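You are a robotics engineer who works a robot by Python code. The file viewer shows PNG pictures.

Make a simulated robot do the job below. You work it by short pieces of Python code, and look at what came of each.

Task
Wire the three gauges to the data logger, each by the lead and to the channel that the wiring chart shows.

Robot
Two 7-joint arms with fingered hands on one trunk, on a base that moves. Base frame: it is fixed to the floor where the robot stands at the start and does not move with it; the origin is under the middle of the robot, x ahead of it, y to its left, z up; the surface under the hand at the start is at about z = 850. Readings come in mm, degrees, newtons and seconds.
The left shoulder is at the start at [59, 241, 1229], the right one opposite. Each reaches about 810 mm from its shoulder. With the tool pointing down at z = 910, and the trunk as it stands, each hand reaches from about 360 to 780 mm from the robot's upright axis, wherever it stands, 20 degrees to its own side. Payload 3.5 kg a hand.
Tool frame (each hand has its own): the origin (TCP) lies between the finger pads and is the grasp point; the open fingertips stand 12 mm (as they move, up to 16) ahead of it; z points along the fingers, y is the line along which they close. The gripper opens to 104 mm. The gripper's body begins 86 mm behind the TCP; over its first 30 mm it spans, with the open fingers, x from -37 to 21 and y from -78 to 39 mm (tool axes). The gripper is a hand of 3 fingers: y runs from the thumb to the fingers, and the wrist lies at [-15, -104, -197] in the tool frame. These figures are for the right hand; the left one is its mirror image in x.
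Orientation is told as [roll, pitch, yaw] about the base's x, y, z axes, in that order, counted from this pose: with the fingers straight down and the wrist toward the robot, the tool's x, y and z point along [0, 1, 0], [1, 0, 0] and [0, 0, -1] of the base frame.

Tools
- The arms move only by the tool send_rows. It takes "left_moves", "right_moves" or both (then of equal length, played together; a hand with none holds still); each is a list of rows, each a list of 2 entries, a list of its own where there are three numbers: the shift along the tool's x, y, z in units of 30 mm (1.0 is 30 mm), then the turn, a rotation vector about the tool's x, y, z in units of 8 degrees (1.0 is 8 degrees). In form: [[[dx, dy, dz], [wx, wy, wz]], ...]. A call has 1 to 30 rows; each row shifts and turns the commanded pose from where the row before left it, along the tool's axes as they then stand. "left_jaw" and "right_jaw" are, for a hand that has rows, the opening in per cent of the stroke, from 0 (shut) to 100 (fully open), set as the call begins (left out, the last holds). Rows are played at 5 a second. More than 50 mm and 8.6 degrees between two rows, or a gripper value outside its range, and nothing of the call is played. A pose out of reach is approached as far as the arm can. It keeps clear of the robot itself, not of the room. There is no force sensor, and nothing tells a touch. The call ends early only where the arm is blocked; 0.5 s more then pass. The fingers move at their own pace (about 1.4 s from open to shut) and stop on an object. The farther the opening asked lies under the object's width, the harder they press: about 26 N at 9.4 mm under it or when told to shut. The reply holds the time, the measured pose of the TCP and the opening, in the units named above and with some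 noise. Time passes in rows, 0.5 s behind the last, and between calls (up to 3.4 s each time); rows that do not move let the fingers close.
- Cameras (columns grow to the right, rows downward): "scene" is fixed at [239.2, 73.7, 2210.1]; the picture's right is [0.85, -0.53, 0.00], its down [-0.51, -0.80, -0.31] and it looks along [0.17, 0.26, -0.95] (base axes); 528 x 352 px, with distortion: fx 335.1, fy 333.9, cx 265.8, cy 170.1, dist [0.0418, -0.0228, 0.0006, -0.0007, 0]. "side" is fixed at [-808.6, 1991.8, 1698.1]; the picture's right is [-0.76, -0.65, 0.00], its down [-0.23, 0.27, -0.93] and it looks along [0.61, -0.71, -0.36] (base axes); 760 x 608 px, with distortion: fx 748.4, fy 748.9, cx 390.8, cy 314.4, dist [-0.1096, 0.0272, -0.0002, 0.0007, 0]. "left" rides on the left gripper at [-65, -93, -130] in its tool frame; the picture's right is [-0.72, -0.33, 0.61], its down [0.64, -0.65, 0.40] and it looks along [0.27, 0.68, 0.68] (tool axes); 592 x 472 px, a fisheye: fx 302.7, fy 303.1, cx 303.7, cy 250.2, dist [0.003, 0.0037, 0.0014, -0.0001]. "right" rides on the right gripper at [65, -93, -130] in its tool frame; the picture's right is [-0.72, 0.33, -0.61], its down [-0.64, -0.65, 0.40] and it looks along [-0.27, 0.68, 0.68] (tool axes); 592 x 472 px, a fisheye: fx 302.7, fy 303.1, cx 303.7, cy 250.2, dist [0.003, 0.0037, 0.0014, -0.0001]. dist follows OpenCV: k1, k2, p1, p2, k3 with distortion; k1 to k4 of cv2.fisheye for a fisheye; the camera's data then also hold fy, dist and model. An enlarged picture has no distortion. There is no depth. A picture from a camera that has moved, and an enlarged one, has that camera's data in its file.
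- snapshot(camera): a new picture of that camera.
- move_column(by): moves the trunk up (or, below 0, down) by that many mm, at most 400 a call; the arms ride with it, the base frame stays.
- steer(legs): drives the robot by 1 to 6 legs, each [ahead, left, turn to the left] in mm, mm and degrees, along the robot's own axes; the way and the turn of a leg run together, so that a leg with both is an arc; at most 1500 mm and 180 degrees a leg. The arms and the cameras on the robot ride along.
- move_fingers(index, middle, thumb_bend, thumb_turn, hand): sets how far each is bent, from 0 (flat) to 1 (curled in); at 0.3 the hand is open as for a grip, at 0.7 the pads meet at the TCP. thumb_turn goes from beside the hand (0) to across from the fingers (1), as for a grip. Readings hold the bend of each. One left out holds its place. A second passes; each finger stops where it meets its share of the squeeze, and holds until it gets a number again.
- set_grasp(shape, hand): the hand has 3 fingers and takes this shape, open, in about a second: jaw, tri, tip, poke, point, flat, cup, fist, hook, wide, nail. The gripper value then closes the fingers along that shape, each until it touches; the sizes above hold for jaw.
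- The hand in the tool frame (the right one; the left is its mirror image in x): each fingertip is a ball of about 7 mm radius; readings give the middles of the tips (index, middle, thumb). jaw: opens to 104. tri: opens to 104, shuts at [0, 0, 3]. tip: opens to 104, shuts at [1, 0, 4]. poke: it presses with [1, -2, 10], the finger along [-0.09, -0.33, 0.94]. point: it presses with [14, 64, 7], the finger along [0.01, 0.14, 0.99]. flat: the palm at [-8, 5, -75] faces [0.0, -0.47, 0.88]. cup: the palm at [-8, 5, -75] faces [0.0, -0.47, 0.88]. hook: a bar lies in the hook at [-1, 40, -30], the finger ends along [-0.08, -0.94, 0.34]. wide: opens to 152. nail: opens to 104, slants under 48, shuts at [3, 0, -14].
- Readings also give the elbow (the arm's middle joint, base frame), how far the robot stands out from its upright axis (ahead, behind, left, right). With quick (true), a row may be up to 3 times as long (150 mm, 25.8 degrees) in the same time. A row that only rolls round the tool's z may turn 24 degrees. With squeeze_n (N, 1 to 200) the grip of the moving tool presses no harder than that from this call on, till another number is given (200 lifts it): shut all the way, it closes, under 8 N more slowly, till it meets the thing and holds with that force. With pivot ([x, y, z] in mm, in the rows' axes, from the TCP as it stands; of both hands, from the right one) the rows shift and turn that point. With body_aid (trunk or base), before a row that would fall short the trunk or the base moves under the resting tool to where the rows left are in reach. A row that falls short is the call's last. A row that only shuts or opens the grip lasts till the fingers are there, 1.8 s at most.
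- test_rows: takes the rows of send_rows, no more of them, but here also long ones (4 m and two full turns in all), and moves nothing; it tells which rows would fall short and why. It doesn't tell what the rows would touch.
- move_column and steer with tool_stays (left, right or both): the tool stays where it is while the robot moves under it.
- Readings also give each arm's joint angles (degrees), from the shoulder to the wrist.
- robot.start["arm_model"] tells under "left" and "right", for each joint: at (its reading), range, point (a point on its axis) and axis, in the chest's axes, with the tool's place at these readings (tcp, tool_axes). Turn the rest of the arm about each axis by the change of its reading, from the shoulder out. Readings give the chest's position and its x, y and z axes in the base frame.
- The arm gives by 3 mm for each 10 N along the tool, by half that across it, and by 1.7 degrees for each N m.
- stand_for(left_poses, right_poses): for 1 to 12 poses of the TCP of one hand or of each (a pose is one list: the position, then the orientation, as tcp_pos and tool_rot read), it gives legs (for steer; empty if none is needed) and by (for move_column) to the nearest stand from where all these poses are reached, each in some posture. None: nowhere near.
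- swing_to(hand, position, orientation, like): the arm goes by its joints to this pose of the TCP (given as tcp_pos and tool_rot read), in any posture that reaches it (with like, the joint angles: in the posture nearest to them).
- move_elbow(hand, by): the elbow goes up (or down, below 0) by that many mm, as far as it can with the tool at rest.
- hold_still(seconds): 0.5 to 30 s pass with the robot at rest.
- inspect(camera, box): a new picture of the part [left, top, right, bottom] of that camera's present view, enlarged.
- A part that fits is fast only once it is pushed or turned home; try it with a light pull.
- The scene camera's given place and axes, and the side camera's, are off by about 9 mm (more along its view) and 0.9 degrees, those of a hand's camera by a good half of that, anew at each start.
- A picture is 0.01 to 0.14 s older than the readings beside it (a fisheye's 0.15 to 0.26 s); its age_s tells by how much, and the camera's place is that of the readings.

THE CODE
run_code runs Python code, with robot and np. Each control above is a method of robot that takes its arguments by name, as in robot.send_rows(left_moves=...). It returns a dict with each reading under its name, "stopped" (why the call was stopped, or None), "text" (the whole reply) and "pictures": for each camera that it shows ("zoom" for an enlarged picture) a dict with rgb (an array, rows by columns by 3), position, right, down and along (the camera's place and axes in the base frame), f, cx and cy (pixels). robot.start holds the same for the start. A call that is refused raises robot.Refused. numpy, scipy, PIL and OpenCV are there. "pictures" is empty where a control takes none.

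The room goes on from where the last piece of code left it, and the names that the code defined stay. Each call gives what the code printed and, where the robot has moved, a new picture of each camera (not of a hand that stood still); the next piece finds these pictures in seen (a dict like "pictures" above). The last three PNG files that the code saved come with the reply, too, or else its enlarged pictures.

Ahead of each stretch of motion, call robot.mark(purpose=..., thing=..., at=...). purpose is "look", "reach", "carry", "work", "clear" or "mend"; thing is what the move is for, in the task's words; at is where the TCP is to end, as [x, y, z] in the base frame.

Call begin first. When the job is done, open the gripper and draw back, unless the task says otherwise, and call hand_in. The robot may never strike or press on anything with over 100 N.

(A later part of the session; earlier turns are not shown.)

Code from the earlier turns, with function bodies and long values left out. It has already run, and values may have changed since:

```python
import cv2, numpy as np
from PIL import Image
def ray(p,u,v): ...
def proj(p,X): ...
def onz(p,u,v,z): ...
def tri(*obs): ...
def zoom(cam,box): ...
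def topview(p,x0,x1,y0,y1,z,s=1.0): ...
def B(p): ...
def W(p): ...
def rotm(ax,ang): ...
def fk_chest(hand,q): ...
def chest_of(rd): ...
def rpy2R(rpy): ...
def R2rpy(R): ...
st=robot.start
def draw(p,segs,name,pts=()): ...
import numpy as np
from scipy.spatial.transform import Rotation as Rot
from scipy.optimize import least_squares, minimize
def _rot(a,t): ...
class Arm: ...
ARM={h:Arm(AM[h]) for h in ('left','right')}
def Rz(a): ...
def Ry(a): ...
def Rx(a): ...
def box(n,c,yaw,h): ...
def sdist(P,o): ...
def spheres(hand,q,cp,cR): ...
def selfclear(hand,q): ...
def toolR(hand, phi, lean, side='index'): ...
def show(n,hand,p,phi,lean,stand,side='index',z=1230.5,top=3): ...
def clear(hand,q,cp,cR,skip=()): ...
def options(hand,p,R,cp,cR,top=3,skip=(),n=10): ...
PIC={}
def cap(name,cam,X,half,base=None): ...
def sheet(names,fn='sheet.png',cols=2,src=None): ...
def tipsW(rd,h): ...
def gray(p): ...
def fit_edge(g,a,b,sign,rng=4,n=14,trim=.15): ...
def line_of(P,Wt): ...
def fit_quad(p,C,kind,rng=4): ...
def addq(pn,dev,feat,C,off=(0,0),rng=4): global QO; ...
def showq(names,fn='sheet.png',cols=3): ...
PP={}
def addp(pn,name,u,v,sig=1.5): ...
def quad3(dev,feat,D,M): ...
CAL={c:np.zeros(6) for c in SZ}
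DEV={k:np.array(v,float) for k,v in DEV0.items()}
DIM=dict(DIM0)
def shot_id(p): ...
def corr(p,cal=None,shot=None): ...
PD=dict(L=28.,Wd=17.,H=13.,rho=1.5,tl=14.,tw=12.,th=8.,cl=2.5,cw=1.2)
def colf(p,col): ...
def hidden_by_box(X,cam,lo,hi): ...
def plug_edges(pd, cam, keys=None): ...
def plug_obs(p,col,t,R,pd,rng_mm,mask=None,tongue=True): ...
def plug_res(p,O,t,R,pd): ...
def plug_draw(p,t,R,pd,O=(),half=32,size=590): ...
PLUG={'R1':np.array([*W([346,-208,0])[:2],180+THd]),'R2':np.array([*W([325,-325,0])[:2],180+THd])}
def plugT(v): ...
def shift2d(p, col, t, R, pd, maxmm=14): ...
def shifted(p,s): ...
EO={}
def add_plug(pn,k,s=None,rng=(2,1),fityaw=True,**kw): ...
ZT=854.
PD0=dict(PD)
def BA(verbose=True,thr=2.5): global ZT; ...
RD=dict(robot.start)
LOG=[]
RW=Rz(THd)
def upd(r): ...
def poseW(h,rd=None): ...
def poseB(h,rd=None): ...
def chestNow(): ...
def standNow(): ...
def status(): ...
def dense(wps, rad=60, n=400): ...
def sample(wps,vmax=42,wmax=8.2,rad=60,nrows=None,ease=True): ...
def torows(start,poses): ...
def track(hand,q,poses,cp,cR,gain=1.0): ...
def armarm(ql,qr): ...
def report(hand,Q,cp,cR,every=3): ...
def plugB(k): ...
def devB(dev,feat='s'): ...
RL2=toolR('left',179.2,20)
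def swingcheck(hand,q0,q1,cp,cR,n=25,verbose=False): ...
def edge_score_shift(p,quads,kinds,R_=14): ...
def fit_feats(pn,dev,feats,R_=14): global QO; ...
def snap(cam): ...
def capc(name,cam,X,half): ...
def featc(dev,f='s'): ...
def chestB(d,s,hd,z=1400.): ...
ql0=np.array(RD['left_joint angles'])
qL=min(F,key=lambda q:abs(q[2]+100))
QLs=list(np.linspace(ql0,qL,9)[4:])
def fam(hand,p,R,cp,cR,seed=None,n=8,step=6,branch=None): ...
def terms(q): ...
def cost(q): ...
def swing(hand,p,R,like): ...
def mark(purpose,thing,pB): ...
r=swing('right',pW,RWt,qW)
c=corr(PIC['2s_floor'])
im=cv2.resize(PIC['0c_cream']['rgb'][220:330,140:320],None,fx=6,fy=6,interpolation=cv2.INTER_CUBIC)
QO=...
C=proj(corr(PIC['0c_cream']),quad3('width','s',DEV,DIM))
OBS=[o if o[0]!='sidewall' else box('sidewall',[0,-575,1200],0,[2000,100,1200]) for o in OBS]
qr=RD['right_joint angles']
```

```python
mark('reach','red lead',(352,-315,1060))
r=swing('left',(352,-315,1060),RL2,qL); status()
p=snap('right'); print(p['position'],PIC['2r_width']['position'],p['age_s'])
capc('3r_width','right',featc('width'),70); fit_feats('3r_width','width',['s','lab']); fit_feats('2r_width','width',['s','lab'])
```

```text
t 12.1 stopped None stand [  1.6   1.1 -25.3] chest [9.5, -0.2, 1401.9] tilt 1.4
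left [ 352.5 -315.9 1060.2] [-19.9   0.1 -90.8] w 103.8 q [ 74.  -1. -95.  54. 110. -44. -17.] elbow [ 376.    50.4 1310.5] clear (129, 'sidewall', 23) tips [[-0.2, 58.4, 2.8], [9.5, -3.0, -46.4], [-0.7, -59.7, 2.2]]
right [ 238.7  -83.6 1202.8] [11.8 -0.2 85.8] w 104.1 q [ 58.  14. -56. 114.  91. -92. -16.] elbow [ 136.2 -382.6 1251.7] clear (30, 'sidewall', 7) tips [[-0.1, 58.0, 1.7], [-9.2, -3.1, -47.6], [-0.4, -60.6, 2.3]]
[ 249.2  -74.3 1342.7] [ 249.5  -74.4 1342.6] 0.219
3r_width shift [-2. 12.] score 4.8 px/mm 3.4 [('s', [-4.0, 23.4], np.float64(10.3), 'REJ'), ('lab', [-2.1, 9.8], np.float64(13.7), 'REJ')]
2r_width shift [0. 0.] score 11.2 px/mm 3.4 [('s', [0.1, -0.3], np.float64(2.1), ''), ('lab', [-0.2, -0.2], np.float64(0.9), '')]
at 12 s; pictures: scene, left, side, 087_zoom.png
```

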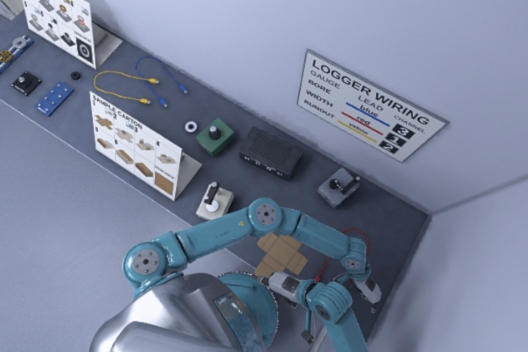

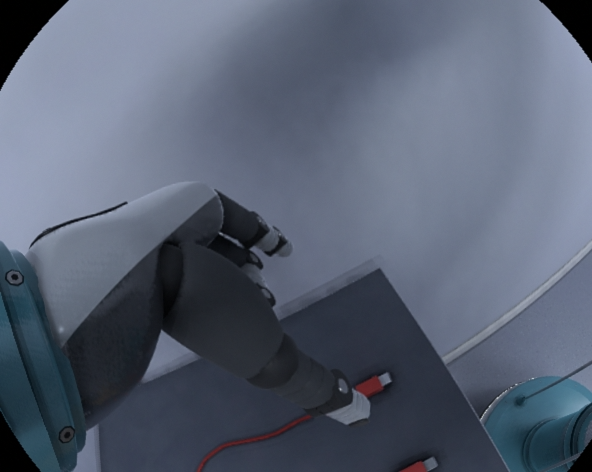

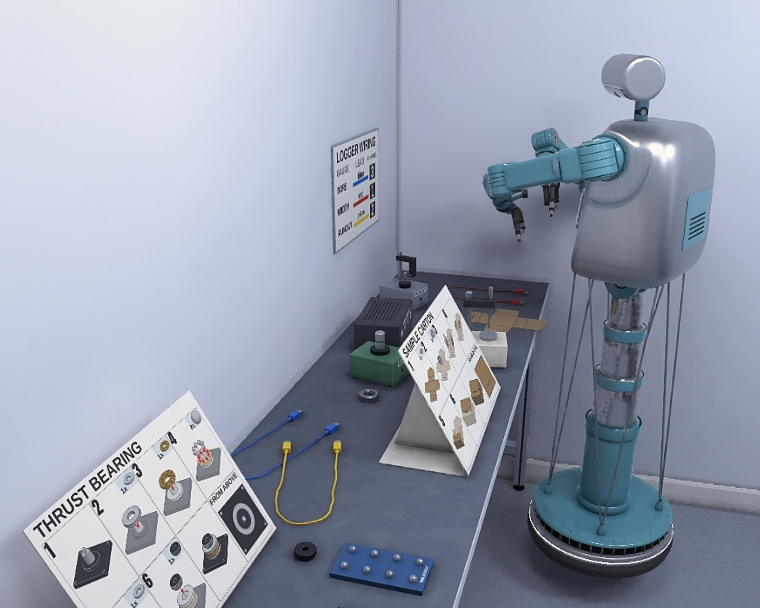

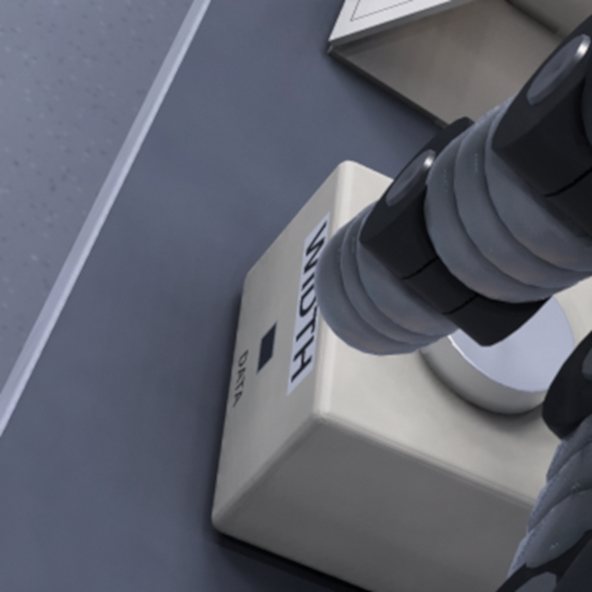

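```python
QO=[o for o in QO if o[0] not in('2r_width','3r_width')]
print(addq('3r_width','width','s',[(276,322),(272,357),(257,374),(261,339)],rng=2.5),addq('3r_width','width','lab',[(329,212),(309,373),(287,396),(306,240)],rng=2.5))
BA()
cp,cR=chestNow(); pr,Rr=poseB('right'); q=np.array(RD['right_joint angles'])
for z in(1370,1340,1310,1285):
    c2,R2_=chestB(*standNow(),z=z); q,ok=ARM['right'].ik(R2_.T@(pr+[0,0,z-1401]-c2),R2_.T@Rr,q); print(z,ok,np.round(q),clear('right',q,c2,R2_),selfclear('right',q))
showq(['3r_width'],'a.png',1)
```

```text
1.0168533914432487 5.187200985998402
left [-0.18  0.07 -2.74  0.41 -0.34  0.2 ] +- [0.74 0.71 0.97 0.1  0.09 0.08]
right [ 0.04  3.31  3.61  0.03 -0.49 -0.14] +- [0.74 0.77 0.92 0.1  0.09 0.09]
scene [ 5.83  5.49 -0.35  0.11  0.11  0.44] +- [2.93 2.53 1.92 0.1  0.12 0.08]
side [ -2.32   2.01 -13.43   0.33  -0.15  -0.01] +- [2.64 1.46 3.35 0.04 0.07 0.05]
bore [311.47 658.42 883.22  12.88] +- [1.03 1.08 0.97 1.59]
log [471.95 448.92 883.22  30.57] +- [0.8  0.54 0.93 0.09]
run [617.34 201.54 883.35   8.04] +- [0.94 0.62 0.94 0.15]
width [173.78 380.7  883.33  35.35] +- [0.76 0.68 0.98 0.4 ]
B1 [374.72 965.67 -83.3 ] +- [1.17 1.13 0.41]
B2 [265.18 952.39 -83.41] +- [1.11 1.09 0.39]
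R1 [390.67 -42.75 204.79] +- [0.83 0.76 0.21]
R2 [ 436.73 -142.91  204.58] +- [0.94 0.91 0.39]
Y1 [ 286.92 1078.18  -46.99] +- [1.26 1.26 0.27]
Y2 [ 204.96 1004.66  -47.69] +- [1.16 1.16 0.3 ]
{'pitch': 50.1, 'sw': 12.83, 'sh': 8.72, 'lw': 18.21, 'lh': 19.32, 'lz': 24.17, 'runw': 72.14, 'borew': 48.0, 'widthw': 60.34, 'gh': 15.14, 'gz': 25.16, 'L': 27.82, 'Wd': 15.91, 'H': 13.7, 'rho': 1.36, 'tl': 13.32, 'tw': 11.99, 'th': 7.71, 'cl': 2.09, 'cw': 1.3} ZT 851.41 [0.91] it 4
shot max [0.32 0.28 0.25 0.05 0.13 0.08]
large res: []
1370 True [ 59.  14. -56. 115.  91. -92. -15.] (29, 'sidewall', 7) 86.81737410902167
1340 True [ 59.  14. -56. 117.  91. -92. -14.] (28, 'sidewall', 7) 83.60987967597418
1310 True [ 60.  13. -56. 118.  90. -92. -13.] (26, 'sidewall', 7) 78.92365165963048
1285 True [ 60.  13. -56. 119.  90. -93. -12.] (25, 'sidewall', 7) 74.99176402841223
at 12 s; pictures: a.png
```

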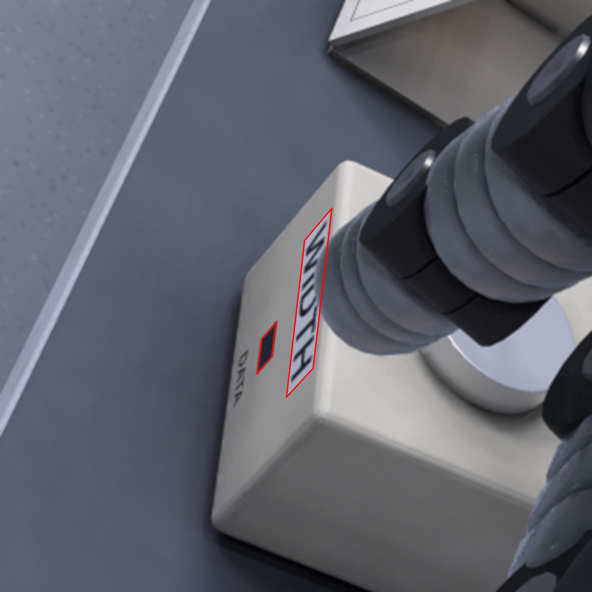

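```python
QO=[o for o in QO if o[:3]!=('3r_width','width','lab')]
mark('reach','red lead',(352,-315,945))
upd(robot.move_column(by=-115)); status()
def settle(): upd(robot.hold_still(seconds=0.5))
settle(); status()
capc('4l_R2','left',plugT(PLUG['R2'])[0],40); print(add_plug('4l_R2','R2'))
capc('4r_width','right',featc('width'),60); fit_feats('4r_width','width',['s','lab'])
capc('4s_ltips','side',tipsW(RD,'left')[[0,2]].mean(0),110)
sheet([plug_draw(corr(PIC['4l_R2']),*plugT(PLUG['R2']),PD,EO[('4l_R2','R2')]),PIC['4r_width']['rgb'],PIC['4s_ltips']['rgb']],'a.png',2)
```

```text
t 14.2 stopped None stand [  1.5   1.2 -25.3] chest [25.4, 0.1, 1286.0] tilt 4.1
left [ 351.6 -315.9  944.7] [-20.    0.  -90.8] w 103.8 q [ 58.  -2. -61.  62.  71. -63. -12.] elbow [ 356.1   57.  1118.8] clear (130, 'sidewall', 23) tips [[-0.2, 58.4, 2.8], [9.5, -3.0, -46.4], [-0.7, -59.7, 2.2]]
right [ 237.4  -83.9 1087.8] [11.7 -0.2 85.8] w 104.1 q [ 62.  15. -59. 118.  92. -90. -12.] elbow [ 152.8 -397.9 1139.5] clear (19, 'sidewall', 7) tips [[-0.1, 58.0, 1.7], [-9.2, -3.1, -47.6], [-0.4, -60.6, 2.3]]
t 14.7 stopped None stand [  1.6   1.1 -25.3] chest [25.9, 0.1, 1285.9] tilt 4.2
left [ 352.7 -315.1  944.4] [-20.   -0.1 -90.8] w 103.8 q [ 58.  -2. -61.  62.  72. -63. -12.] elbow [ 354.5   57.5 1117.8] clear (130, 'sidewall', 23) tips [[-0.2, 58.4, 2.8], [9.5, -3.0, -46.4], [-0.7, -59.7, 2.2]]
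right [ 237.9  -82.7 1087.6] [11.8 -0.2 85.7] w 104.1 q [ 62.  15. -59. 118.  92. -90. -12.] elbow [ 152.8 -397.9 1139.5] clear (18, 'sidewall', 7) tips [[-0.1, 58.0, 1.7], [-9.2, -3.1, -47.6], [-0.4, -60.6, 2.3]]
[-4.9 23.9  0.3]
4r_width shift [ 6. -3.] score 5.9 px/mm 3.9 [('s', [5.8, -3.8], np.float64(6.9), 'REJ'), ('lab', [6.3, -1.8], np.float64(8.0), '')]
at 15 s; pictures: scene, right, left, side, a.png
```

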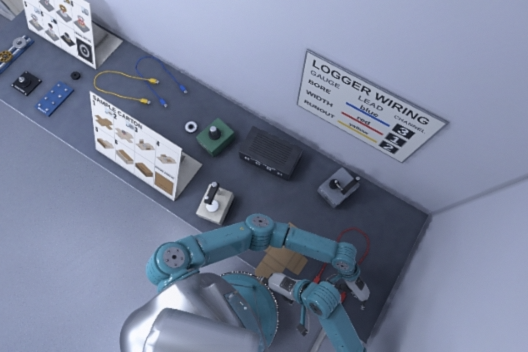

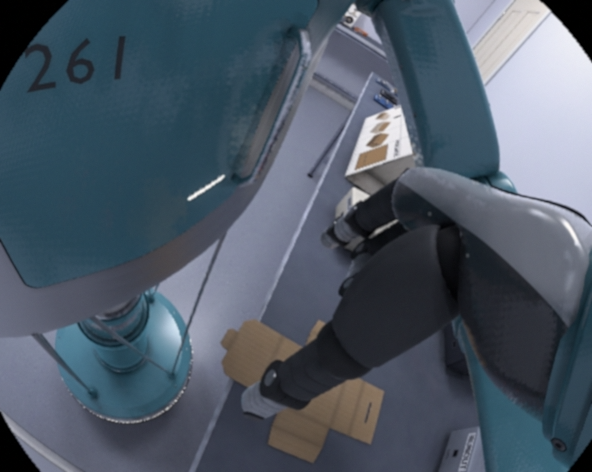

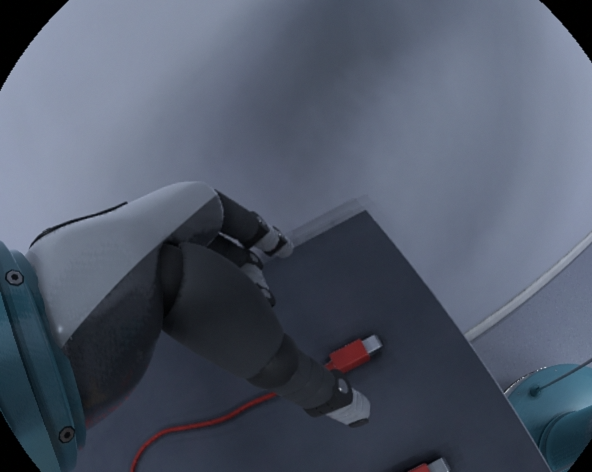

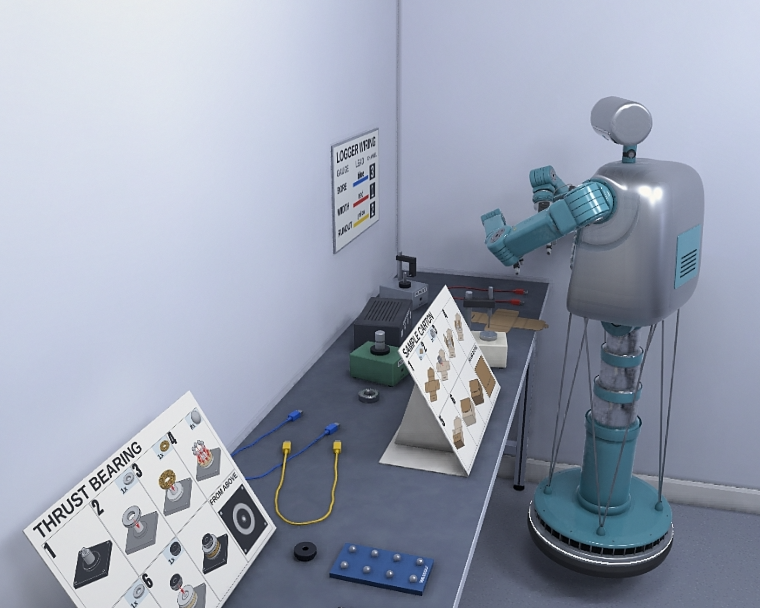

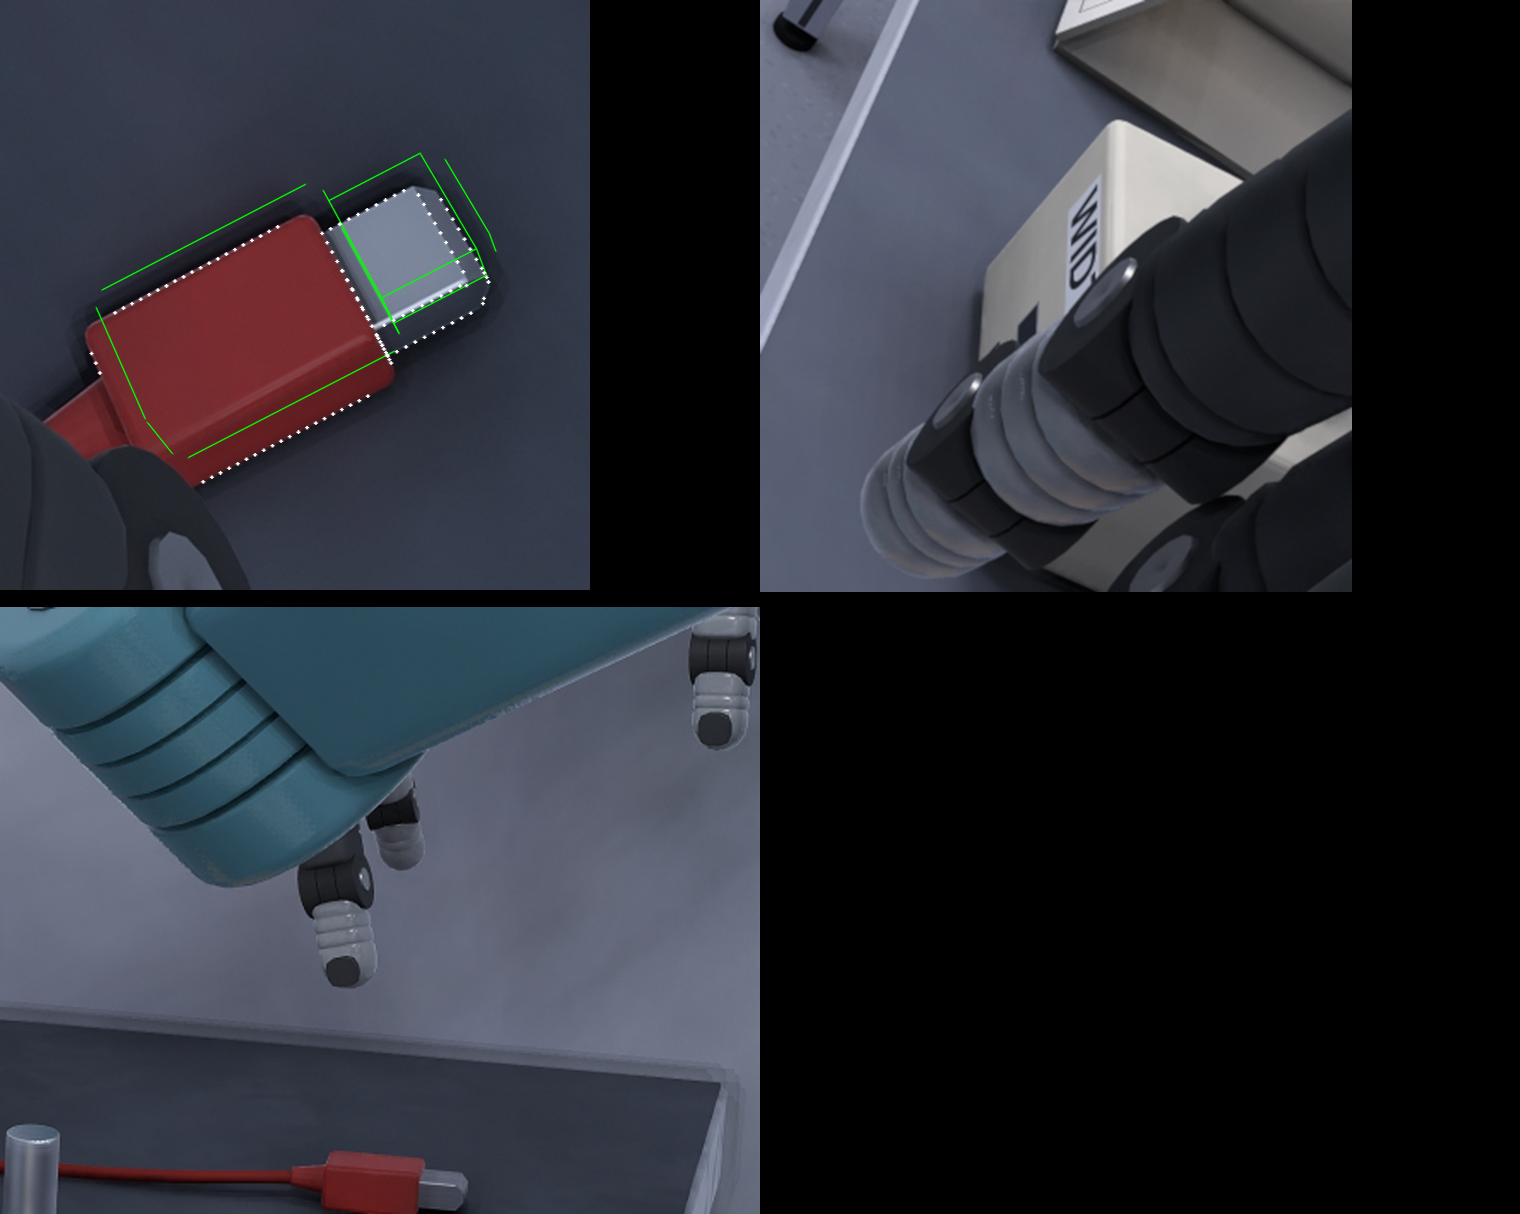

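```python
QO=[o for o in QO if o[0]!='4r_width']
Tl=tipsW(RD,'left'); Tr=tipsW(RD,'right')
for n,X,uv in[('tip4l2',Tl[2],(348,353)),('tip4l0',Tl[0],(402,240)),('tip4r0',Tr[0],(720,115))]:
    print(proj(corr(PIC['4s_ltips']),X),uv); PP[n]=(X,np.full(3,.8)); addp('4s_ltips',n,*uv,2.5)
PD0.update(tl=14.,cl=2.6,cw=1.5); PD.update(tl=14.,cl=2.6,cw=1.5)
add_plug('4l_R2','R2',rng=(1.5,.7))
BA()
sheet([plug_draw(corr(PIC['4l_R2']),*plugT(PLUG['R2']),PD,EO[('4l_R2','R2')],half=26,size=900)],'a.png',1)
print(plugB('R2'),plugB('R1'))
```

```text
[351.4 361.9] (348, 353)
[402.  247.9] (402, 240)
[718.1 120.7] (720, 115)
left [ 0.66 -0.55 -0.64  0.49 -0.3   0.23] +- [0.57 0.57 0.75 0.09 0.08 0.07]
right [-0.73  3.37  4.88 -0.02 -0.47 -0.12] +- [0.67 0.76 0.71 0.1  0.08 0.09]
scene [5.07 5.57 2.49 0.1  0.17 0.48] +- [2.87 2.49 1.66 0.1  0.12 0.06]
side [-3.34  2.01 -9.    0.32 -0.12  0.01] +- [2.03 1.36 2.63 0.04 0.05 0.05]
bore [312.33 657.57 882.53  12.84] +- [0.98 1.04 0.77 1.59]
log [472.34 448.44 882.53  30.53] +- [0.74 0.49 0.71 0.07]
run [617.3  201.41 882.61   8.  ] +- [0.76 0.56 0.71 0.14]
width [174.5  380.6  882.58  35.12] +- [0.71 0.62 0.77 1.54]
B1 [375.71 964.21 -83.41] +- [1.08 0.94 0.41]
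B2 [266.35 951.   -83.52] +- [1.   0.93 0.39]
R1 [390.85 -42.27 204.72] +- [0.52 0.59 0.2 ]
R2 [ 436.77 -142.27  204.74] +- [0.57 0.7  0.2 ]
Y1 [ 288.18 1076.57  -47.06] +- [1.12 1.04 0.27]
Y2 [ 206.31 1003.21  -47.72] +- [1.01 0.98 0.3 ]
{'pitch': 50.0, 'sw': 12.8, 'sh': 8.71, 'lw': 18.17, 'lh': 19.28, 'lz': 24.12, 'runw': 72.01, 'borew': 48.0, 'widthw': 58.0, 'gh': 15.05, 'gz': 25.11, 'L': 27.8, 'Wd': 15.9, 'H': 13.69, 'rho': 1.39, 'tl': 13.31, 'tw': 11.9, 'th': 7.75, 'cl': 2.13, 'cw': 1.41} ZT 850.75 [0.66] it 3
shot max [0.5  0.52 0.28 0.1  0.15 0.08]
large res: [(('4s_ltips', 'tip4l2'), 1.1)]
(array([ 334.1, -315.3,  857.6]), np.float64(179.44450040387122)) (array([ 335.3, -205.2,  857.6]), np.float64(179.41921882127752))
at 15 s; pictures: a.png
```

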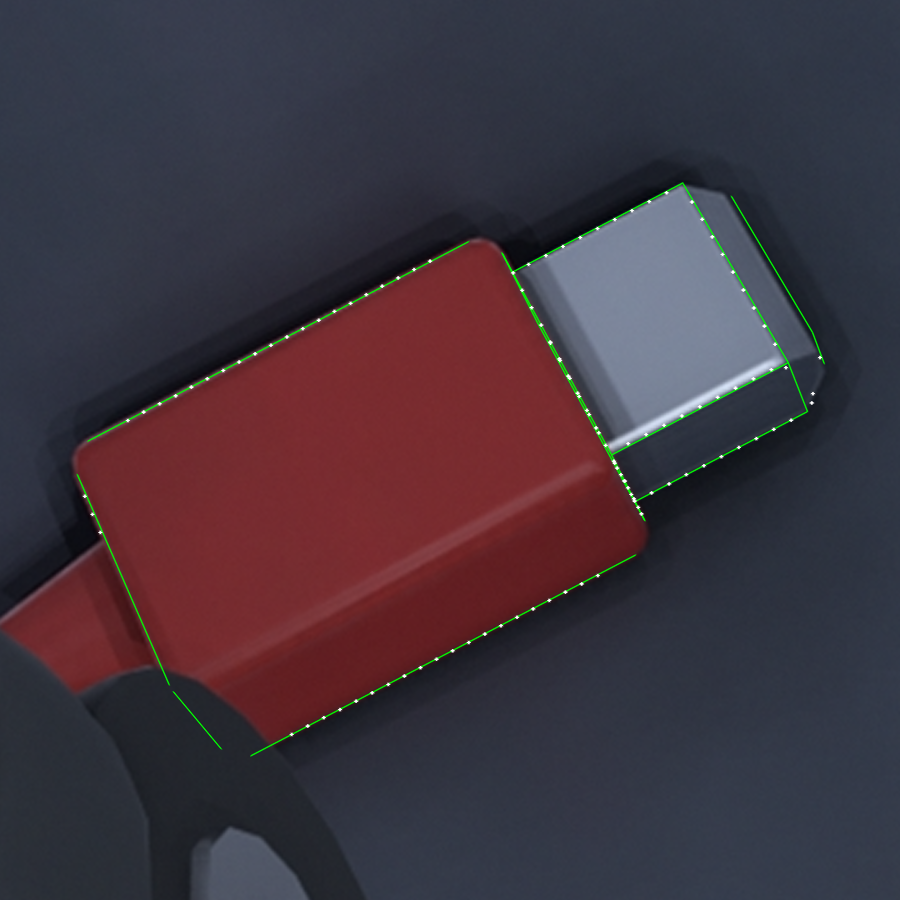

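```python
def meanpose(h,n=2):
    L=LOG[-n:]; p0,R0_=poseB(h,L[-1]); ps=[];Rs=[]
    for l in L:
        p,R=poseB(h,l)
        if np.linalg.norm(p-p0)<2.2: ps.append(p); Rs.append(R)
    return np.mean(ps,0),Rot.from_matrix(Rs).mean().as_matrix()
def plan(left=None,right=None,vmax=42,wmax=8.2,rad=60,nrows=None,ease=True):
    P={}
    for h,w in(('left',left),('right',right)):
        if w is not None: P[h]=[meanpose(h)]+[(np.array(p,float),R) for p,R in w]
    n=max(len(sample(w,vmax,wmax,rad,nrows,ease)) for w in P.values())
    return {h:(w[0],sample(w,vmax,wmax,rad,n,ease)) for h,w in P.items()}
def rowsof(pl,a=0,b=None): return {h+'_moves':torows(s,ps)[a:b] for h,(s,ps) in pl.items()}
def go(left=None,right=None,lj=None,rj=None,hold=True,extra={},**kw):
    pl=plan(left,right,**kw); args=rowsof(pl)
    if lj is not None: args['left_jaw']=lj
    if rj is not None: args['right_jaw']=rj
    r=upd(robot.send_rows(**args,**extra))
    if r['stopped']: print('STOPPED',r['stopped'],r['text'][:400])
    if hold: settle()
    return r
def test(left=None,right=None,**kw):
    r=robot.test_rows(**rowsof(plan(left,right,**kw))); print(r['text']); return r
PINCH=15.
def grasp_pose(h,k,lean,tipz=7.5,hgt=7.6):
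    t,ph=plugB(k); R=toolR(h,ph,lean); c=t+Rz(ph)@np.array([-PINCH,0,0]); c[2]=ZT+hgt
    return c-R@np.array([0,0,tipz]),R
g,Rg=grasp_pose('left','R2',20); print(g)
mark('reach','red lead',g)
go(left=[(g+[0,0,22],Rg)],lj=28,vmax=16); status()
capc('5l_R2','left',plugT(PLUG['R2'])[0]+[0,0,8],36); print(add_plug('5l_R2','R2'))
im=plug_draw(corr(PIC['5l_R2']),*plugT(PLUG['R2']),PD,EO[('5l_R2','R2')],half=36)
capc('5s_R2','side',plugT(PLUG['R2'])[0]+[0,0,15],100)
draw(corr(PIC['5l_R2']),[],'b.png',[(x,7) for x in tipsW(RD,'left')[[0,2]]])
sheet([im,PIC['5s_R2']['rgb']],'a.png')
```

```text
[ 351.6 -315.4  865.4]
t 16.8 stopped None stand [  1.6   1.1 -25.3] chest [25.7, -0.1, 1284.8] tilt 4.2
left [ 350.3 -313.8  887.4] [-20.   -0.1 -90.8] w 28.1 q [ 61.  -2. -76.  52.  86. -50. -19.] elbow [ 358.3   51.3 1129.9] clear (88, 'bench', 23) tips [[-0.4, 21.8, 4.4], [9.5, -3.0, -46.4], [0.1, -22.3, 3.1]]
right [ 237.9  -82.6 1087.5] [11.8 -0.2 85.8] w 104.1 q [ 62.  15. -59. 118.  92. -90. -12.] elbow [ 153.3 -395.3 1139.7] clear (18, 'sidewall', 7) tips [[-0.1, 58.0, 1.7], [-9.2, -3.1, -47.6], [-0.4, -60.6, 2.3]]
[10.2 11.5 -0.3]
at 17 s; pictures: scene, left, side, b.png, a.png
```

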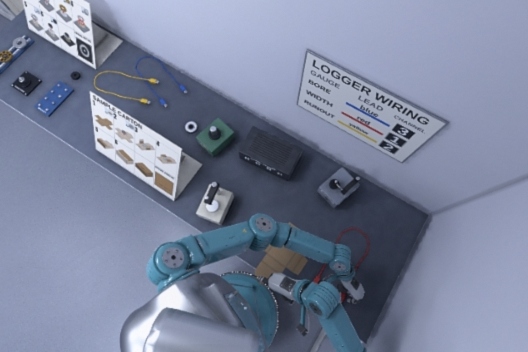

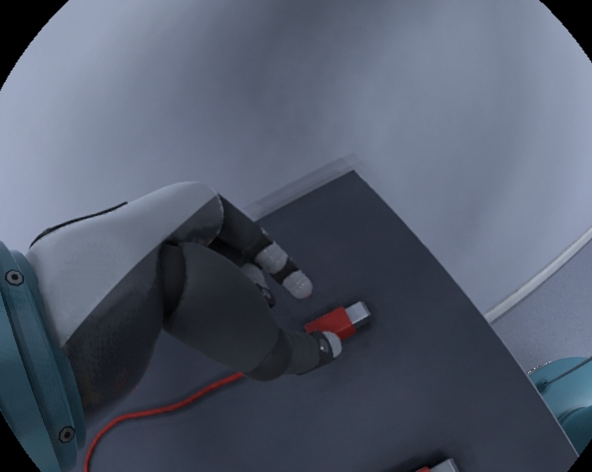

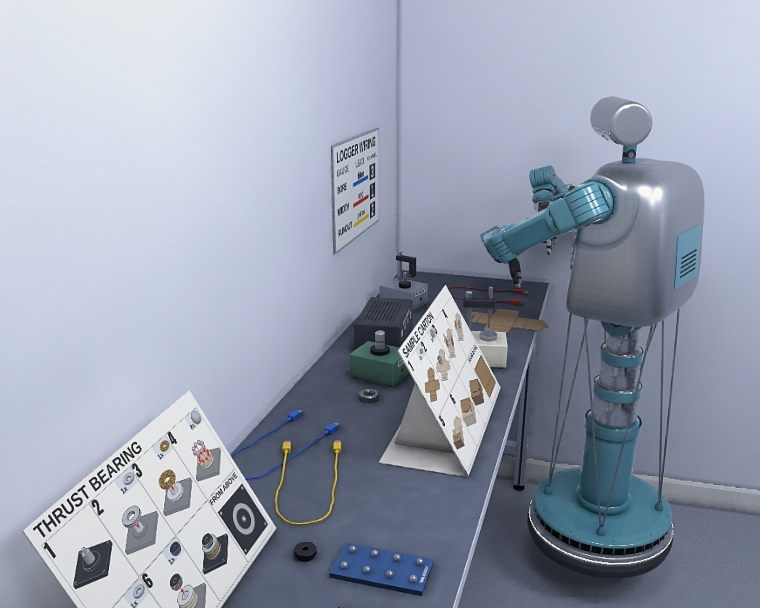

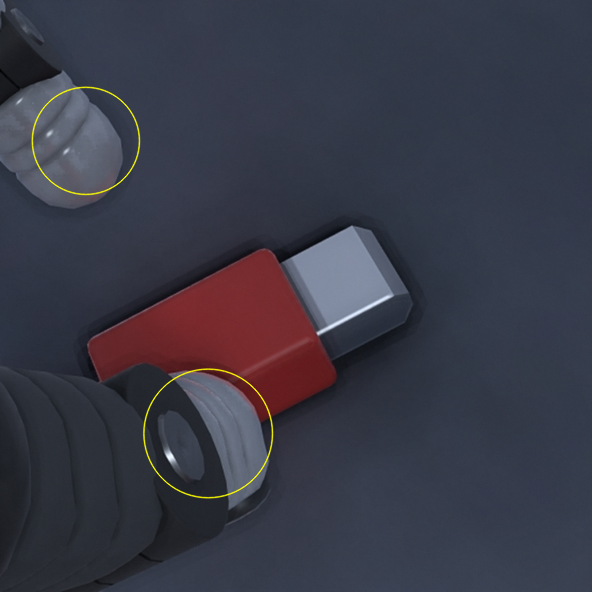

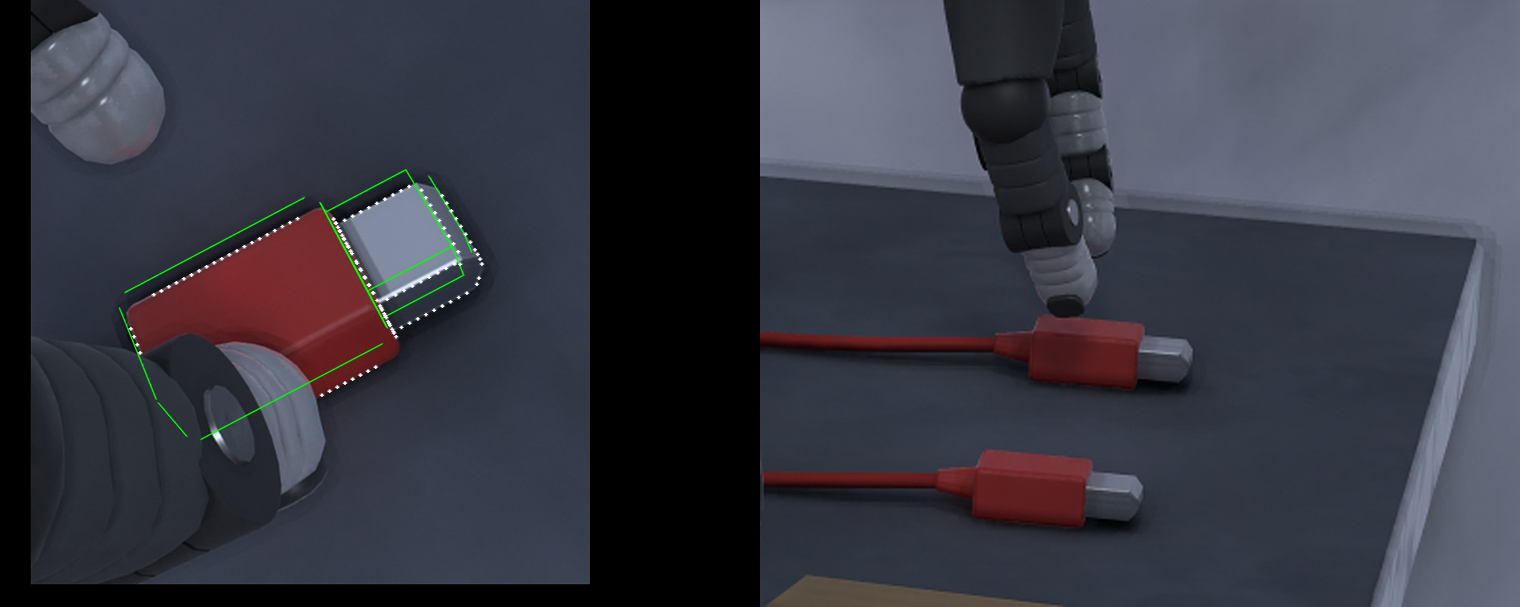

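```python
SHOTSIG=np.array([.6,.6,.6,.1,.1,.1])
BA()
capc('5l_tips','left',tipsW(RD,'left')[[0,2]].mean(0),30)
capc('5s_tips','side',tipsW(RD,'left')[[0,2]].mean(0),50)
draw(corr(PIC['5l_tips']),[],'a.png',[(x,7) for x in tipsW(RD,'left')[[0,2]]])
draw(corr(PIC['5s_tips']),[],'b.png',[(x,7) for x in tipsW(RD,'left')[[0,2]]])
for l in LOG[-3:]: print(l['left_tcp_pos'],l['left_tool_rot'],l['left_fingertips'],l['left_bend'])
p=PIC['5l_tips']; pw,Rw=poseW('left'); print(Rw.T@(p['position']-pw))
```

```text
left [ 0.47 -0.76 -0.32  0.5  -0.31  0.26] +- [0.55 0.55 0.74 0.09 0.08 0.07]
right [-1.    3.29  4.7  -0.03 -0.44 -0.1 ] +- [0.69 0.8  0.74 0.1  0.08 0.09]
scene [4.93 5.66 3.09 0.11 0.17 0.5 ] +- [2.86 2.49 1.63 0.1  0.12 0.06]
side [-4.19  1.65 -8.14  0.32 -0.1   0.01] +- [2.01 1.36 2.53 0.04 0.05 0.05]
bore [312.49 657.54 882.69  12.81] +- [0.99 1.03 0.76 1.59]
log [472.3  448.49 882.69  30.5 ] +- [0.74 0.49 0.7  0.07]
run [617.07 201.53 882.76   7.97] +- [0.75 0.56 0.7  0.14]
width [174.6  380.8  882.73  35.09] +- [0.72 0.62 0.76 1.54]
B1 [375.94 964.03 -83.47] +- [1.09 0.92 0.41]
B2 [266.63 950.86 -83.58] +- [1.   0.91 0.38]
R1 [390.57 -41.89 204.66] +- [0.51 0.57 0.2 ]
R2 [ 436.41 -141.82  204.62] +- [0.55 0.68 0.16]
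Y1 [ 288.52 1076.38  -47.1 ] +- [1.12 1.01 0.26]
Y2 [ 206.66 1003.07  -47.74] +- [1.01 0.96 0.3 ]
{'pitch': 49.97, 'sw': 12.79, 'sh': 8.7, 'lw': 18.16, 'lh': 19.27, 'lz': 24.12, 'runw': 71.97, 'borew': 48.0, 'widthw': 58.0, 'gh': 15.04, 'gz': 25.1, 'L': 27.82, 'Wd': 15.9, 'H': 13.7, 'rho': 1.41, 'tl': 13.22, 'tw': 11.87, 'th': 7.78, 'cl': 2.09, 'cw': 1.42} ZT 850.95 [0.65] it 2
shot max [0.7  0.72 0.52 0.06 0.16 0.08]
large res: [(('4s_ltips', 'tip4l2'), 1.0)]
[453.5, -134.2, 944.4] [-20.0, -0.1, -65.5] [[-0.2, 58.4, 2.8], [9.5, -3.0, -46.4], [-0.7, -59.7, 2.2]] [0.3, 0.93, 0.3, 0.97]
[450.9, -134.0, 887.4] [-20.0, -0.1, -65.5] [[-0.3, 18.1, 2.4], [9.5, -3.0, -46.4], [-0.1, -19.7, 3.7]] [0.62, 0.93, 0.59, 1.0]
[450.8, -134.0, 887.4] [-20.0, -0.1, -65.5] [[-0.4, 21.8, 4.4], [9.5, -3.0, -46.4], [0.1, -22.3, 3.1]] [0.58, 0.93, 0.6, 1.0]
[ -62.7  -92.9 -130.1]
at 17 s; pictures: a.png, b.png
```

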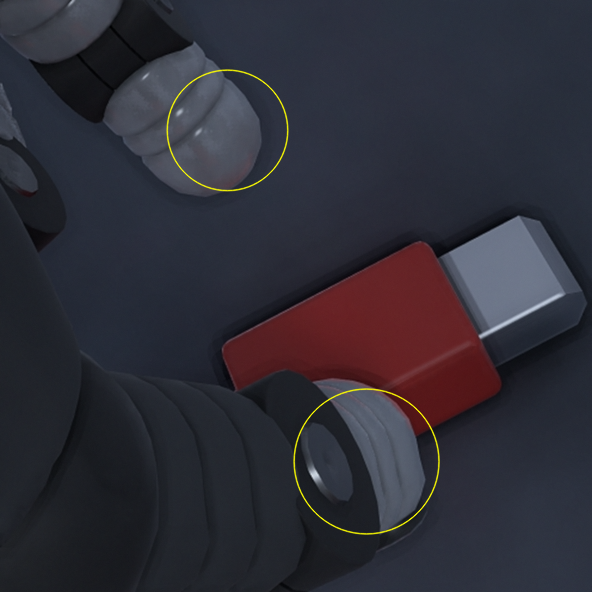

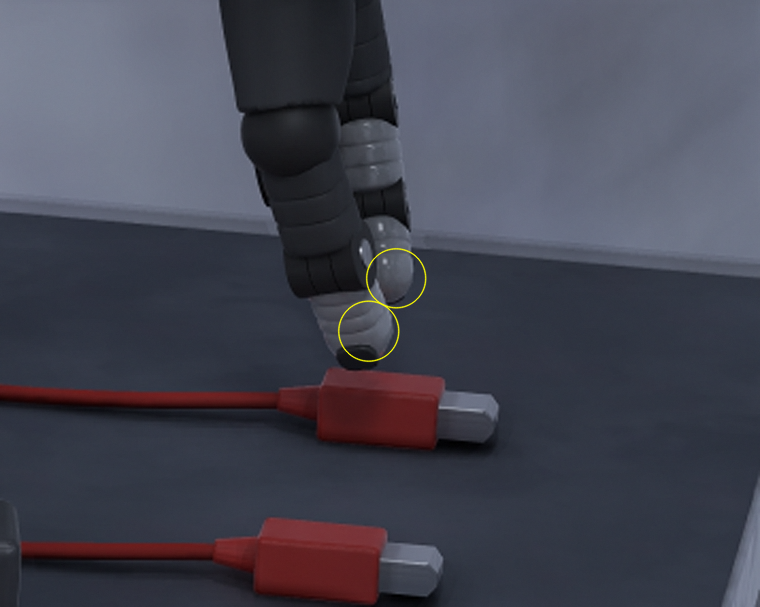

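```python
MT={}
acc=[]
for n,p in PIC.items():
    if p['cam'] in('left','right'):
        h=p['cam']; m=np.diag([1,1,1.]) if h=='left' else np.diag([-1,1,1.])
        best=min(([st]+LOG),key=lambda l:np.linalg.norm(poseW(h,l)[0]+poseW(h,l)[1]@(m@[-65,-93,-130])-p['position']))
        pw,Rw=poseW(h,best); A=np.stack([p['right']*(1 if h=='left' else -1),p['down'],p['along']],1)
        acc.append((shot_id(p),m@Rw.T@(p['position']-pw),m@Rw.T@A))
acc=list({a[0]:a for a in acc}.values())
for a in acc: print(a[0][0],a[1])
Rm=Rot.from_matrix([a[2] for a in acc]).mean(); print(np.degrees((Rm.inv()*Rot.from_matrix([a[2] for a in acc])).as_rotvec()).std(0).round(3).tolist())
Rm=Rm.as_matrix(); mx=np.diag([-1,1,1.])
MT['left']=(np.array([-65,-93,-130.]),Rm); MT['right']=(np.array([65,-93,-130.]),mx@Rm@mx)
def tool_from_shot(pn):
    p=PIC[pn]; q=corr(p,{p['cam']:np.zeros(6)}); t,R=MT[p['cam']]
    Rw=np.stack([q['right'],q['down'],q['along']],1)@R.T
    return B(q['position']-Rw@t),RW.T@Rw
pt,Rt=tool_from_shot('5l_R2'); print(pt,R2rpy(Rt),meanpose('left')[0])
tp=np.array(RD['left_fingertips'])[[0,2]]@Rt.T+pt
draw(corr(PIC['5l_tips']),[],'a.png',[(W(x),7) for x in tp])
g,Rg=grasp_pose('left','R2',20,tipz=4.0,hgt=8.0); print(g,g-pt)
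```

```text
right [ -65.7  -92.2 -129.3]
left [ -65.9  -91.2 -130.2]
right [ -64.3  -93.4 -129.2]
left [ -65.5  -91.7 -128.7]
right [ -65.7  -92.9 -129.4]
right [ -66.   -92.7 -129.4]
left [ -63.4  -92.3 -130.4]
right [ -64.1  -93.8 -132.3]
left [ -62.8  -93.  -130. ]
[0.046, 0.12, 0.074]
[ 352.8 -315.   887. ] [-19.9  -0.2 -90.8] [ 350.3 -313.8  887.4]
[ 350.3 -314.9  862.7] [ -2.5   0.1 -24.2]
at 17 s; pictures: a.png
```

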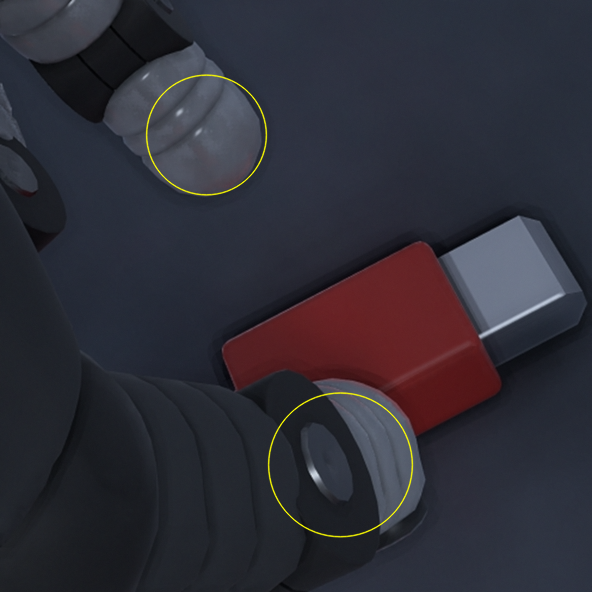

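```python
ZERO=[[[0,0,0],[0,0,0]]]
def rel(h,dp,R=None,src=None):
    p0,R0_=meanpose(h); return (p0+np.array(dp,float), R0_ if R is None else R@src.T@R0_)
def jaw(h,v,hold=True,**kw):
    r=upd(robot.send_rows(**{h+'_moves':ZERO,h+'_jaw':v},**kw))
    if hold: settle()
    return r
mark('reach','red lead',g)
go(left=[rel('left',g-pt)],vmax=9,hold=False)
print(RD['left_tcp_pos'],RD['left_fingertips'])
jaw('left',0); status(); print(RD['left_bend'])
capc('6l_R2','left',plugT(PLUG['R2'])[0]+[0,0,3],34); capc('6s_R2','side',plugT(PLUG['R2'])[0]+[0,0,10],60)
sheet([plug_draw(corr(PIC[n]),*plugT(PLUG['R2']),PD,half=34) for n in('6l_R2','6s_R2')],'a.png')
```

```text
[449.6, -135.0, 862.6] [[-0.4, 21.8, 4.4], [9.5, -3.0, -46.4], [0.1, -22.3, 3.1]]
t 20.1 stopped None stand [  1.6   1.1 -25.3] chest [25.7, -0.1, 1284.8] tilt 4.2
left [ 348.8 -314.1  862.3] [-20.   -0.1 -90.8] w 11.5 q [ 62.  -4. -84.  47.  95. -45. -24.] elbow [ 353.4   43.5 1128.2] clear (63, 'bench', 23) tips [[0.1, 12.5, 3.8], [8.0, -3.1, -57.5], [0.1, -10.7, 2.4]]
right [ 237.9  -82.7 1087.4] [11.8 -0.2 85.8] w 104.1 q [ 62.  15. -59. 118.  92. -90. -12.] elbow [ 153.3 -395.3 1139.7] clear (18, 'sidewall', 7) tips [[-0.1, 58.0, 1.7], [-9.2, -3.1, -47.6], [-0.4, -60.6, 2.3]]
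[0.65, 1.0, 0.66, 1.0]
at 20 s; pictures: scene, left, side, a.png
```

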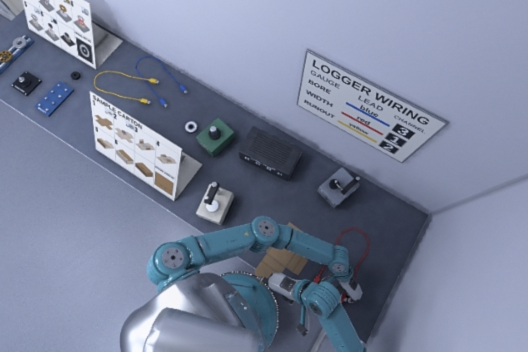

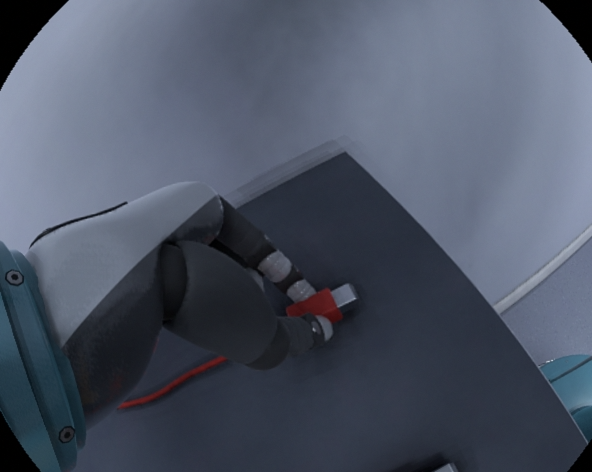

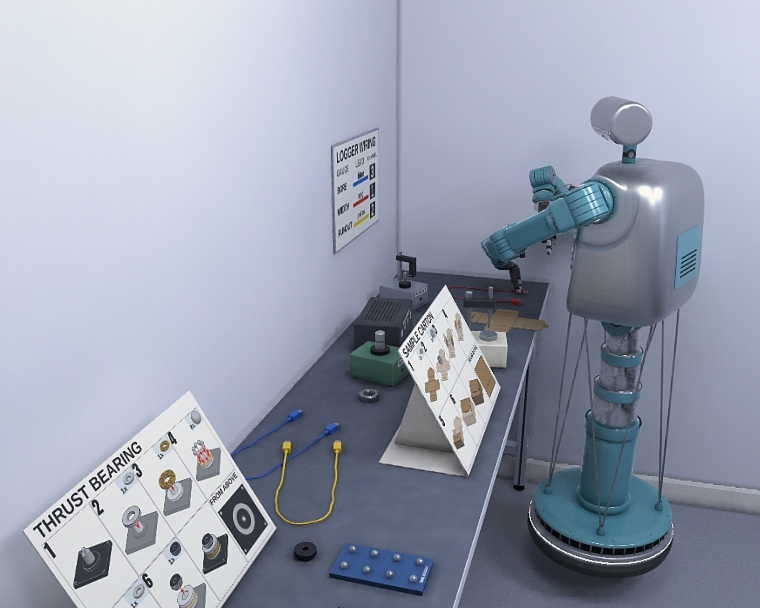

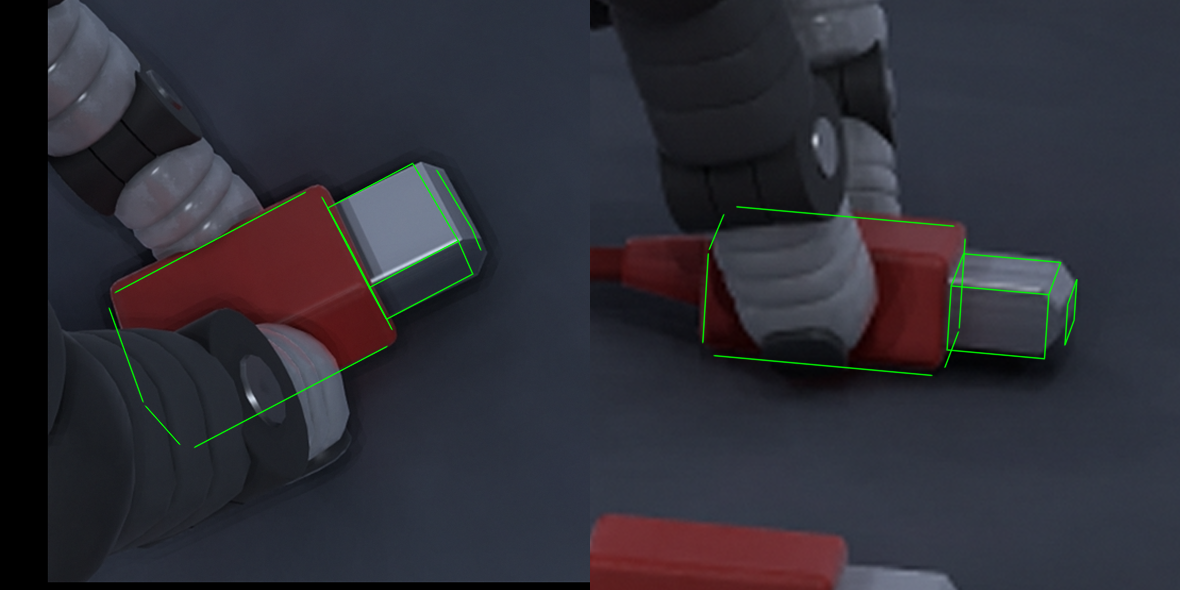

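```python
def toolcam(p):
    t,R=MT[p['cam']]; c=CAL[p['cam']]; q=dict(p); q['position']=t+R@c[:3]
    q['right'],q['down'],q['along']=(R@Rot.from_rotvec(np.radians(c[3:])).as_matrix()).T; return q
def segdist(P0,P1,Q0,Q1):
    a=np.linspace(P0,P1,40); b=np.linspace(Q0,Q1,10); return np.linalg.norm(a[:,None]-b[None],axis=2).min()
THUMB=[((0,-11,3),(0,-19,-12),9.3),((0,-19,-12),(0,-36,-42),11.5)]
def thumbmask(t,R):
    def m(X,cam,c):
        Xt=R@X+t; ct=R@cam+t; e=Xt+(ct-Xt)*.4
        return any(segdist(Xt,e,np.array(a,float),np.array(b,float))<r for a,b,r in THUMB)
    return m
INH={}
def nominal_inhand(h,lean):
    R=toolR(h,0,lean); return R.T@np.array([PINCH,0,-1.])+np.array([0,0.5,3.3]),R.T
def fit_inhand(pn,col,t0,R0_,sig=(2,1,1.5,1.5,4,3),search=True,rngs=(2,1,.6),tongue=True):
    p=toolcam(PIC[pn]); x=np.zeros(6); f=lambda x:(t0+R0_@x[:3],R0_@Rot.from_rotvec(np.radians(x[3:])).as_matrix())
    s=shift2d(p,col,t0,R0_,PD,5) if search else np.zeros(2)
    for i,r_ in enumerate(rngs):
        t,R=f(x); O=plug_obs(shifted(p,s) if i==0 else p,col,t,R,PD,r_,thumbmask(t,R),tongue)
        def res(x):
            r=plug_res(p,O,*f(x),PD)/1.5; c=4 if i==0 else 1.
            return np.r_[np.sign(r)*c*np.sqrt(np.log1p((r/c)**2)),x/np.array(sig)]
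        x=least_squares(res,x,x_scale=1.,diff_step=None).x
    t,R=f(x); r=plug_res(p,O,t,R,PD)
    with np.printoptions(precision=2): print(pn,'delta(plug axes) xyz',x[:3],'roll,pitch(down+),yaw',x[3:],'n',len(O),'med',round(float(np.median(np.abs(r))),2),'t',t)
    return t,R,plug_draw(p,t,R,PD,O,half=28)
t,R,im=fit_inhand('6l_R2','red',*nominal_inhand('left',20)); INH['left']=(t,R); sheet([im],'a.png',1)
cp,cR=chestNow(); pl_,Rl=meanpose('left')
g1,Rg1=grasp_pose('right','R1',20,4,8)
wl=[(pl_+[0,0,60],Rl),(np.array([470,-230,1030]),toolR('left',225,20)),(np.array([520,20,1040]),toolR('left',300,20))]
Pl=sample([(pl_,Rl)]+wl); print(len(Pl))
Ql,ok=track('left',RD['left_joint angles'],Pl,cp,cR); print(ok); report('left',Ql,cp,cR,2)
test(left=wl)
```

```text
6l_R2 delta(plug axes) xyz [-0.11 -0.11 -0.23] roll,pitch(down+),yaw [-1.47  0.31 -1.75] n 89 med 0.26 t [-13.57   0.39   9.55]
18
True
   left 0 [ 66.  -2. -87.  52.  96. -44. -19.] (84, 'bench', 23) self 77 elbow [ 368.   51. 1142.]
   left 2 [ 75.  10. -91.  73.  87. -41.   9.] (150, 'bench', 23) self 116 elbow [ 411.   97. 1182.]
   left 4 [ 81.  19. -93.  85.  73. -40.  38.] (141, 'widthpin', 7) self 144 elbow [ 433.  140. 1213.]
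   left 6 [ 84.  26. -92.  95.  61. -46.  61.] (136, 'widthpin', 7) self 163 elbow [ 442.  176. 1233.]
   left 8 [ 84.  34. -91. 105.  49. -56.  82.] (122, 'widthpin', 7) self 181 elbow [ 443.  215. 1237.]
   left 10 [ 83.  40. -90. 116.  41. -68.  99.] (109, 'widthpin', 7) self 185 elbow [ 438.  250. 1234.]
   left 12 [ 82.  45. -89. 123.  37. -80. 113.] (103, 'widthpin', 7) self 164 elbow [ 432.  277. 1233.]
   left 14 [ 83.  50. -91. 128.  37. -90. 126.] (109, 'widthpin', 7) self 149 elbow [ 427.  297. 1240.]
   left 16 [ 87.  53. -96. 130.  40. -96. 137.] (123, 'widthpin', 7) self 146 elbow [ 423.  312. 1254.]
   left 17 [ 89.  53. -98. 130.  41. -96. 140.] (130, 'widthpin', 7) self 146 elbow [ 423.  313. 1261.]
every row is in reach
left fingertips at the last pose, as now bent (base frame): [[469.0, 249.0, 1038.0], [437.0, 252.0, 1093.0], [455.0, 230.0, 1040.0]]
at 20 s; pictures: scene, side, a.png
```

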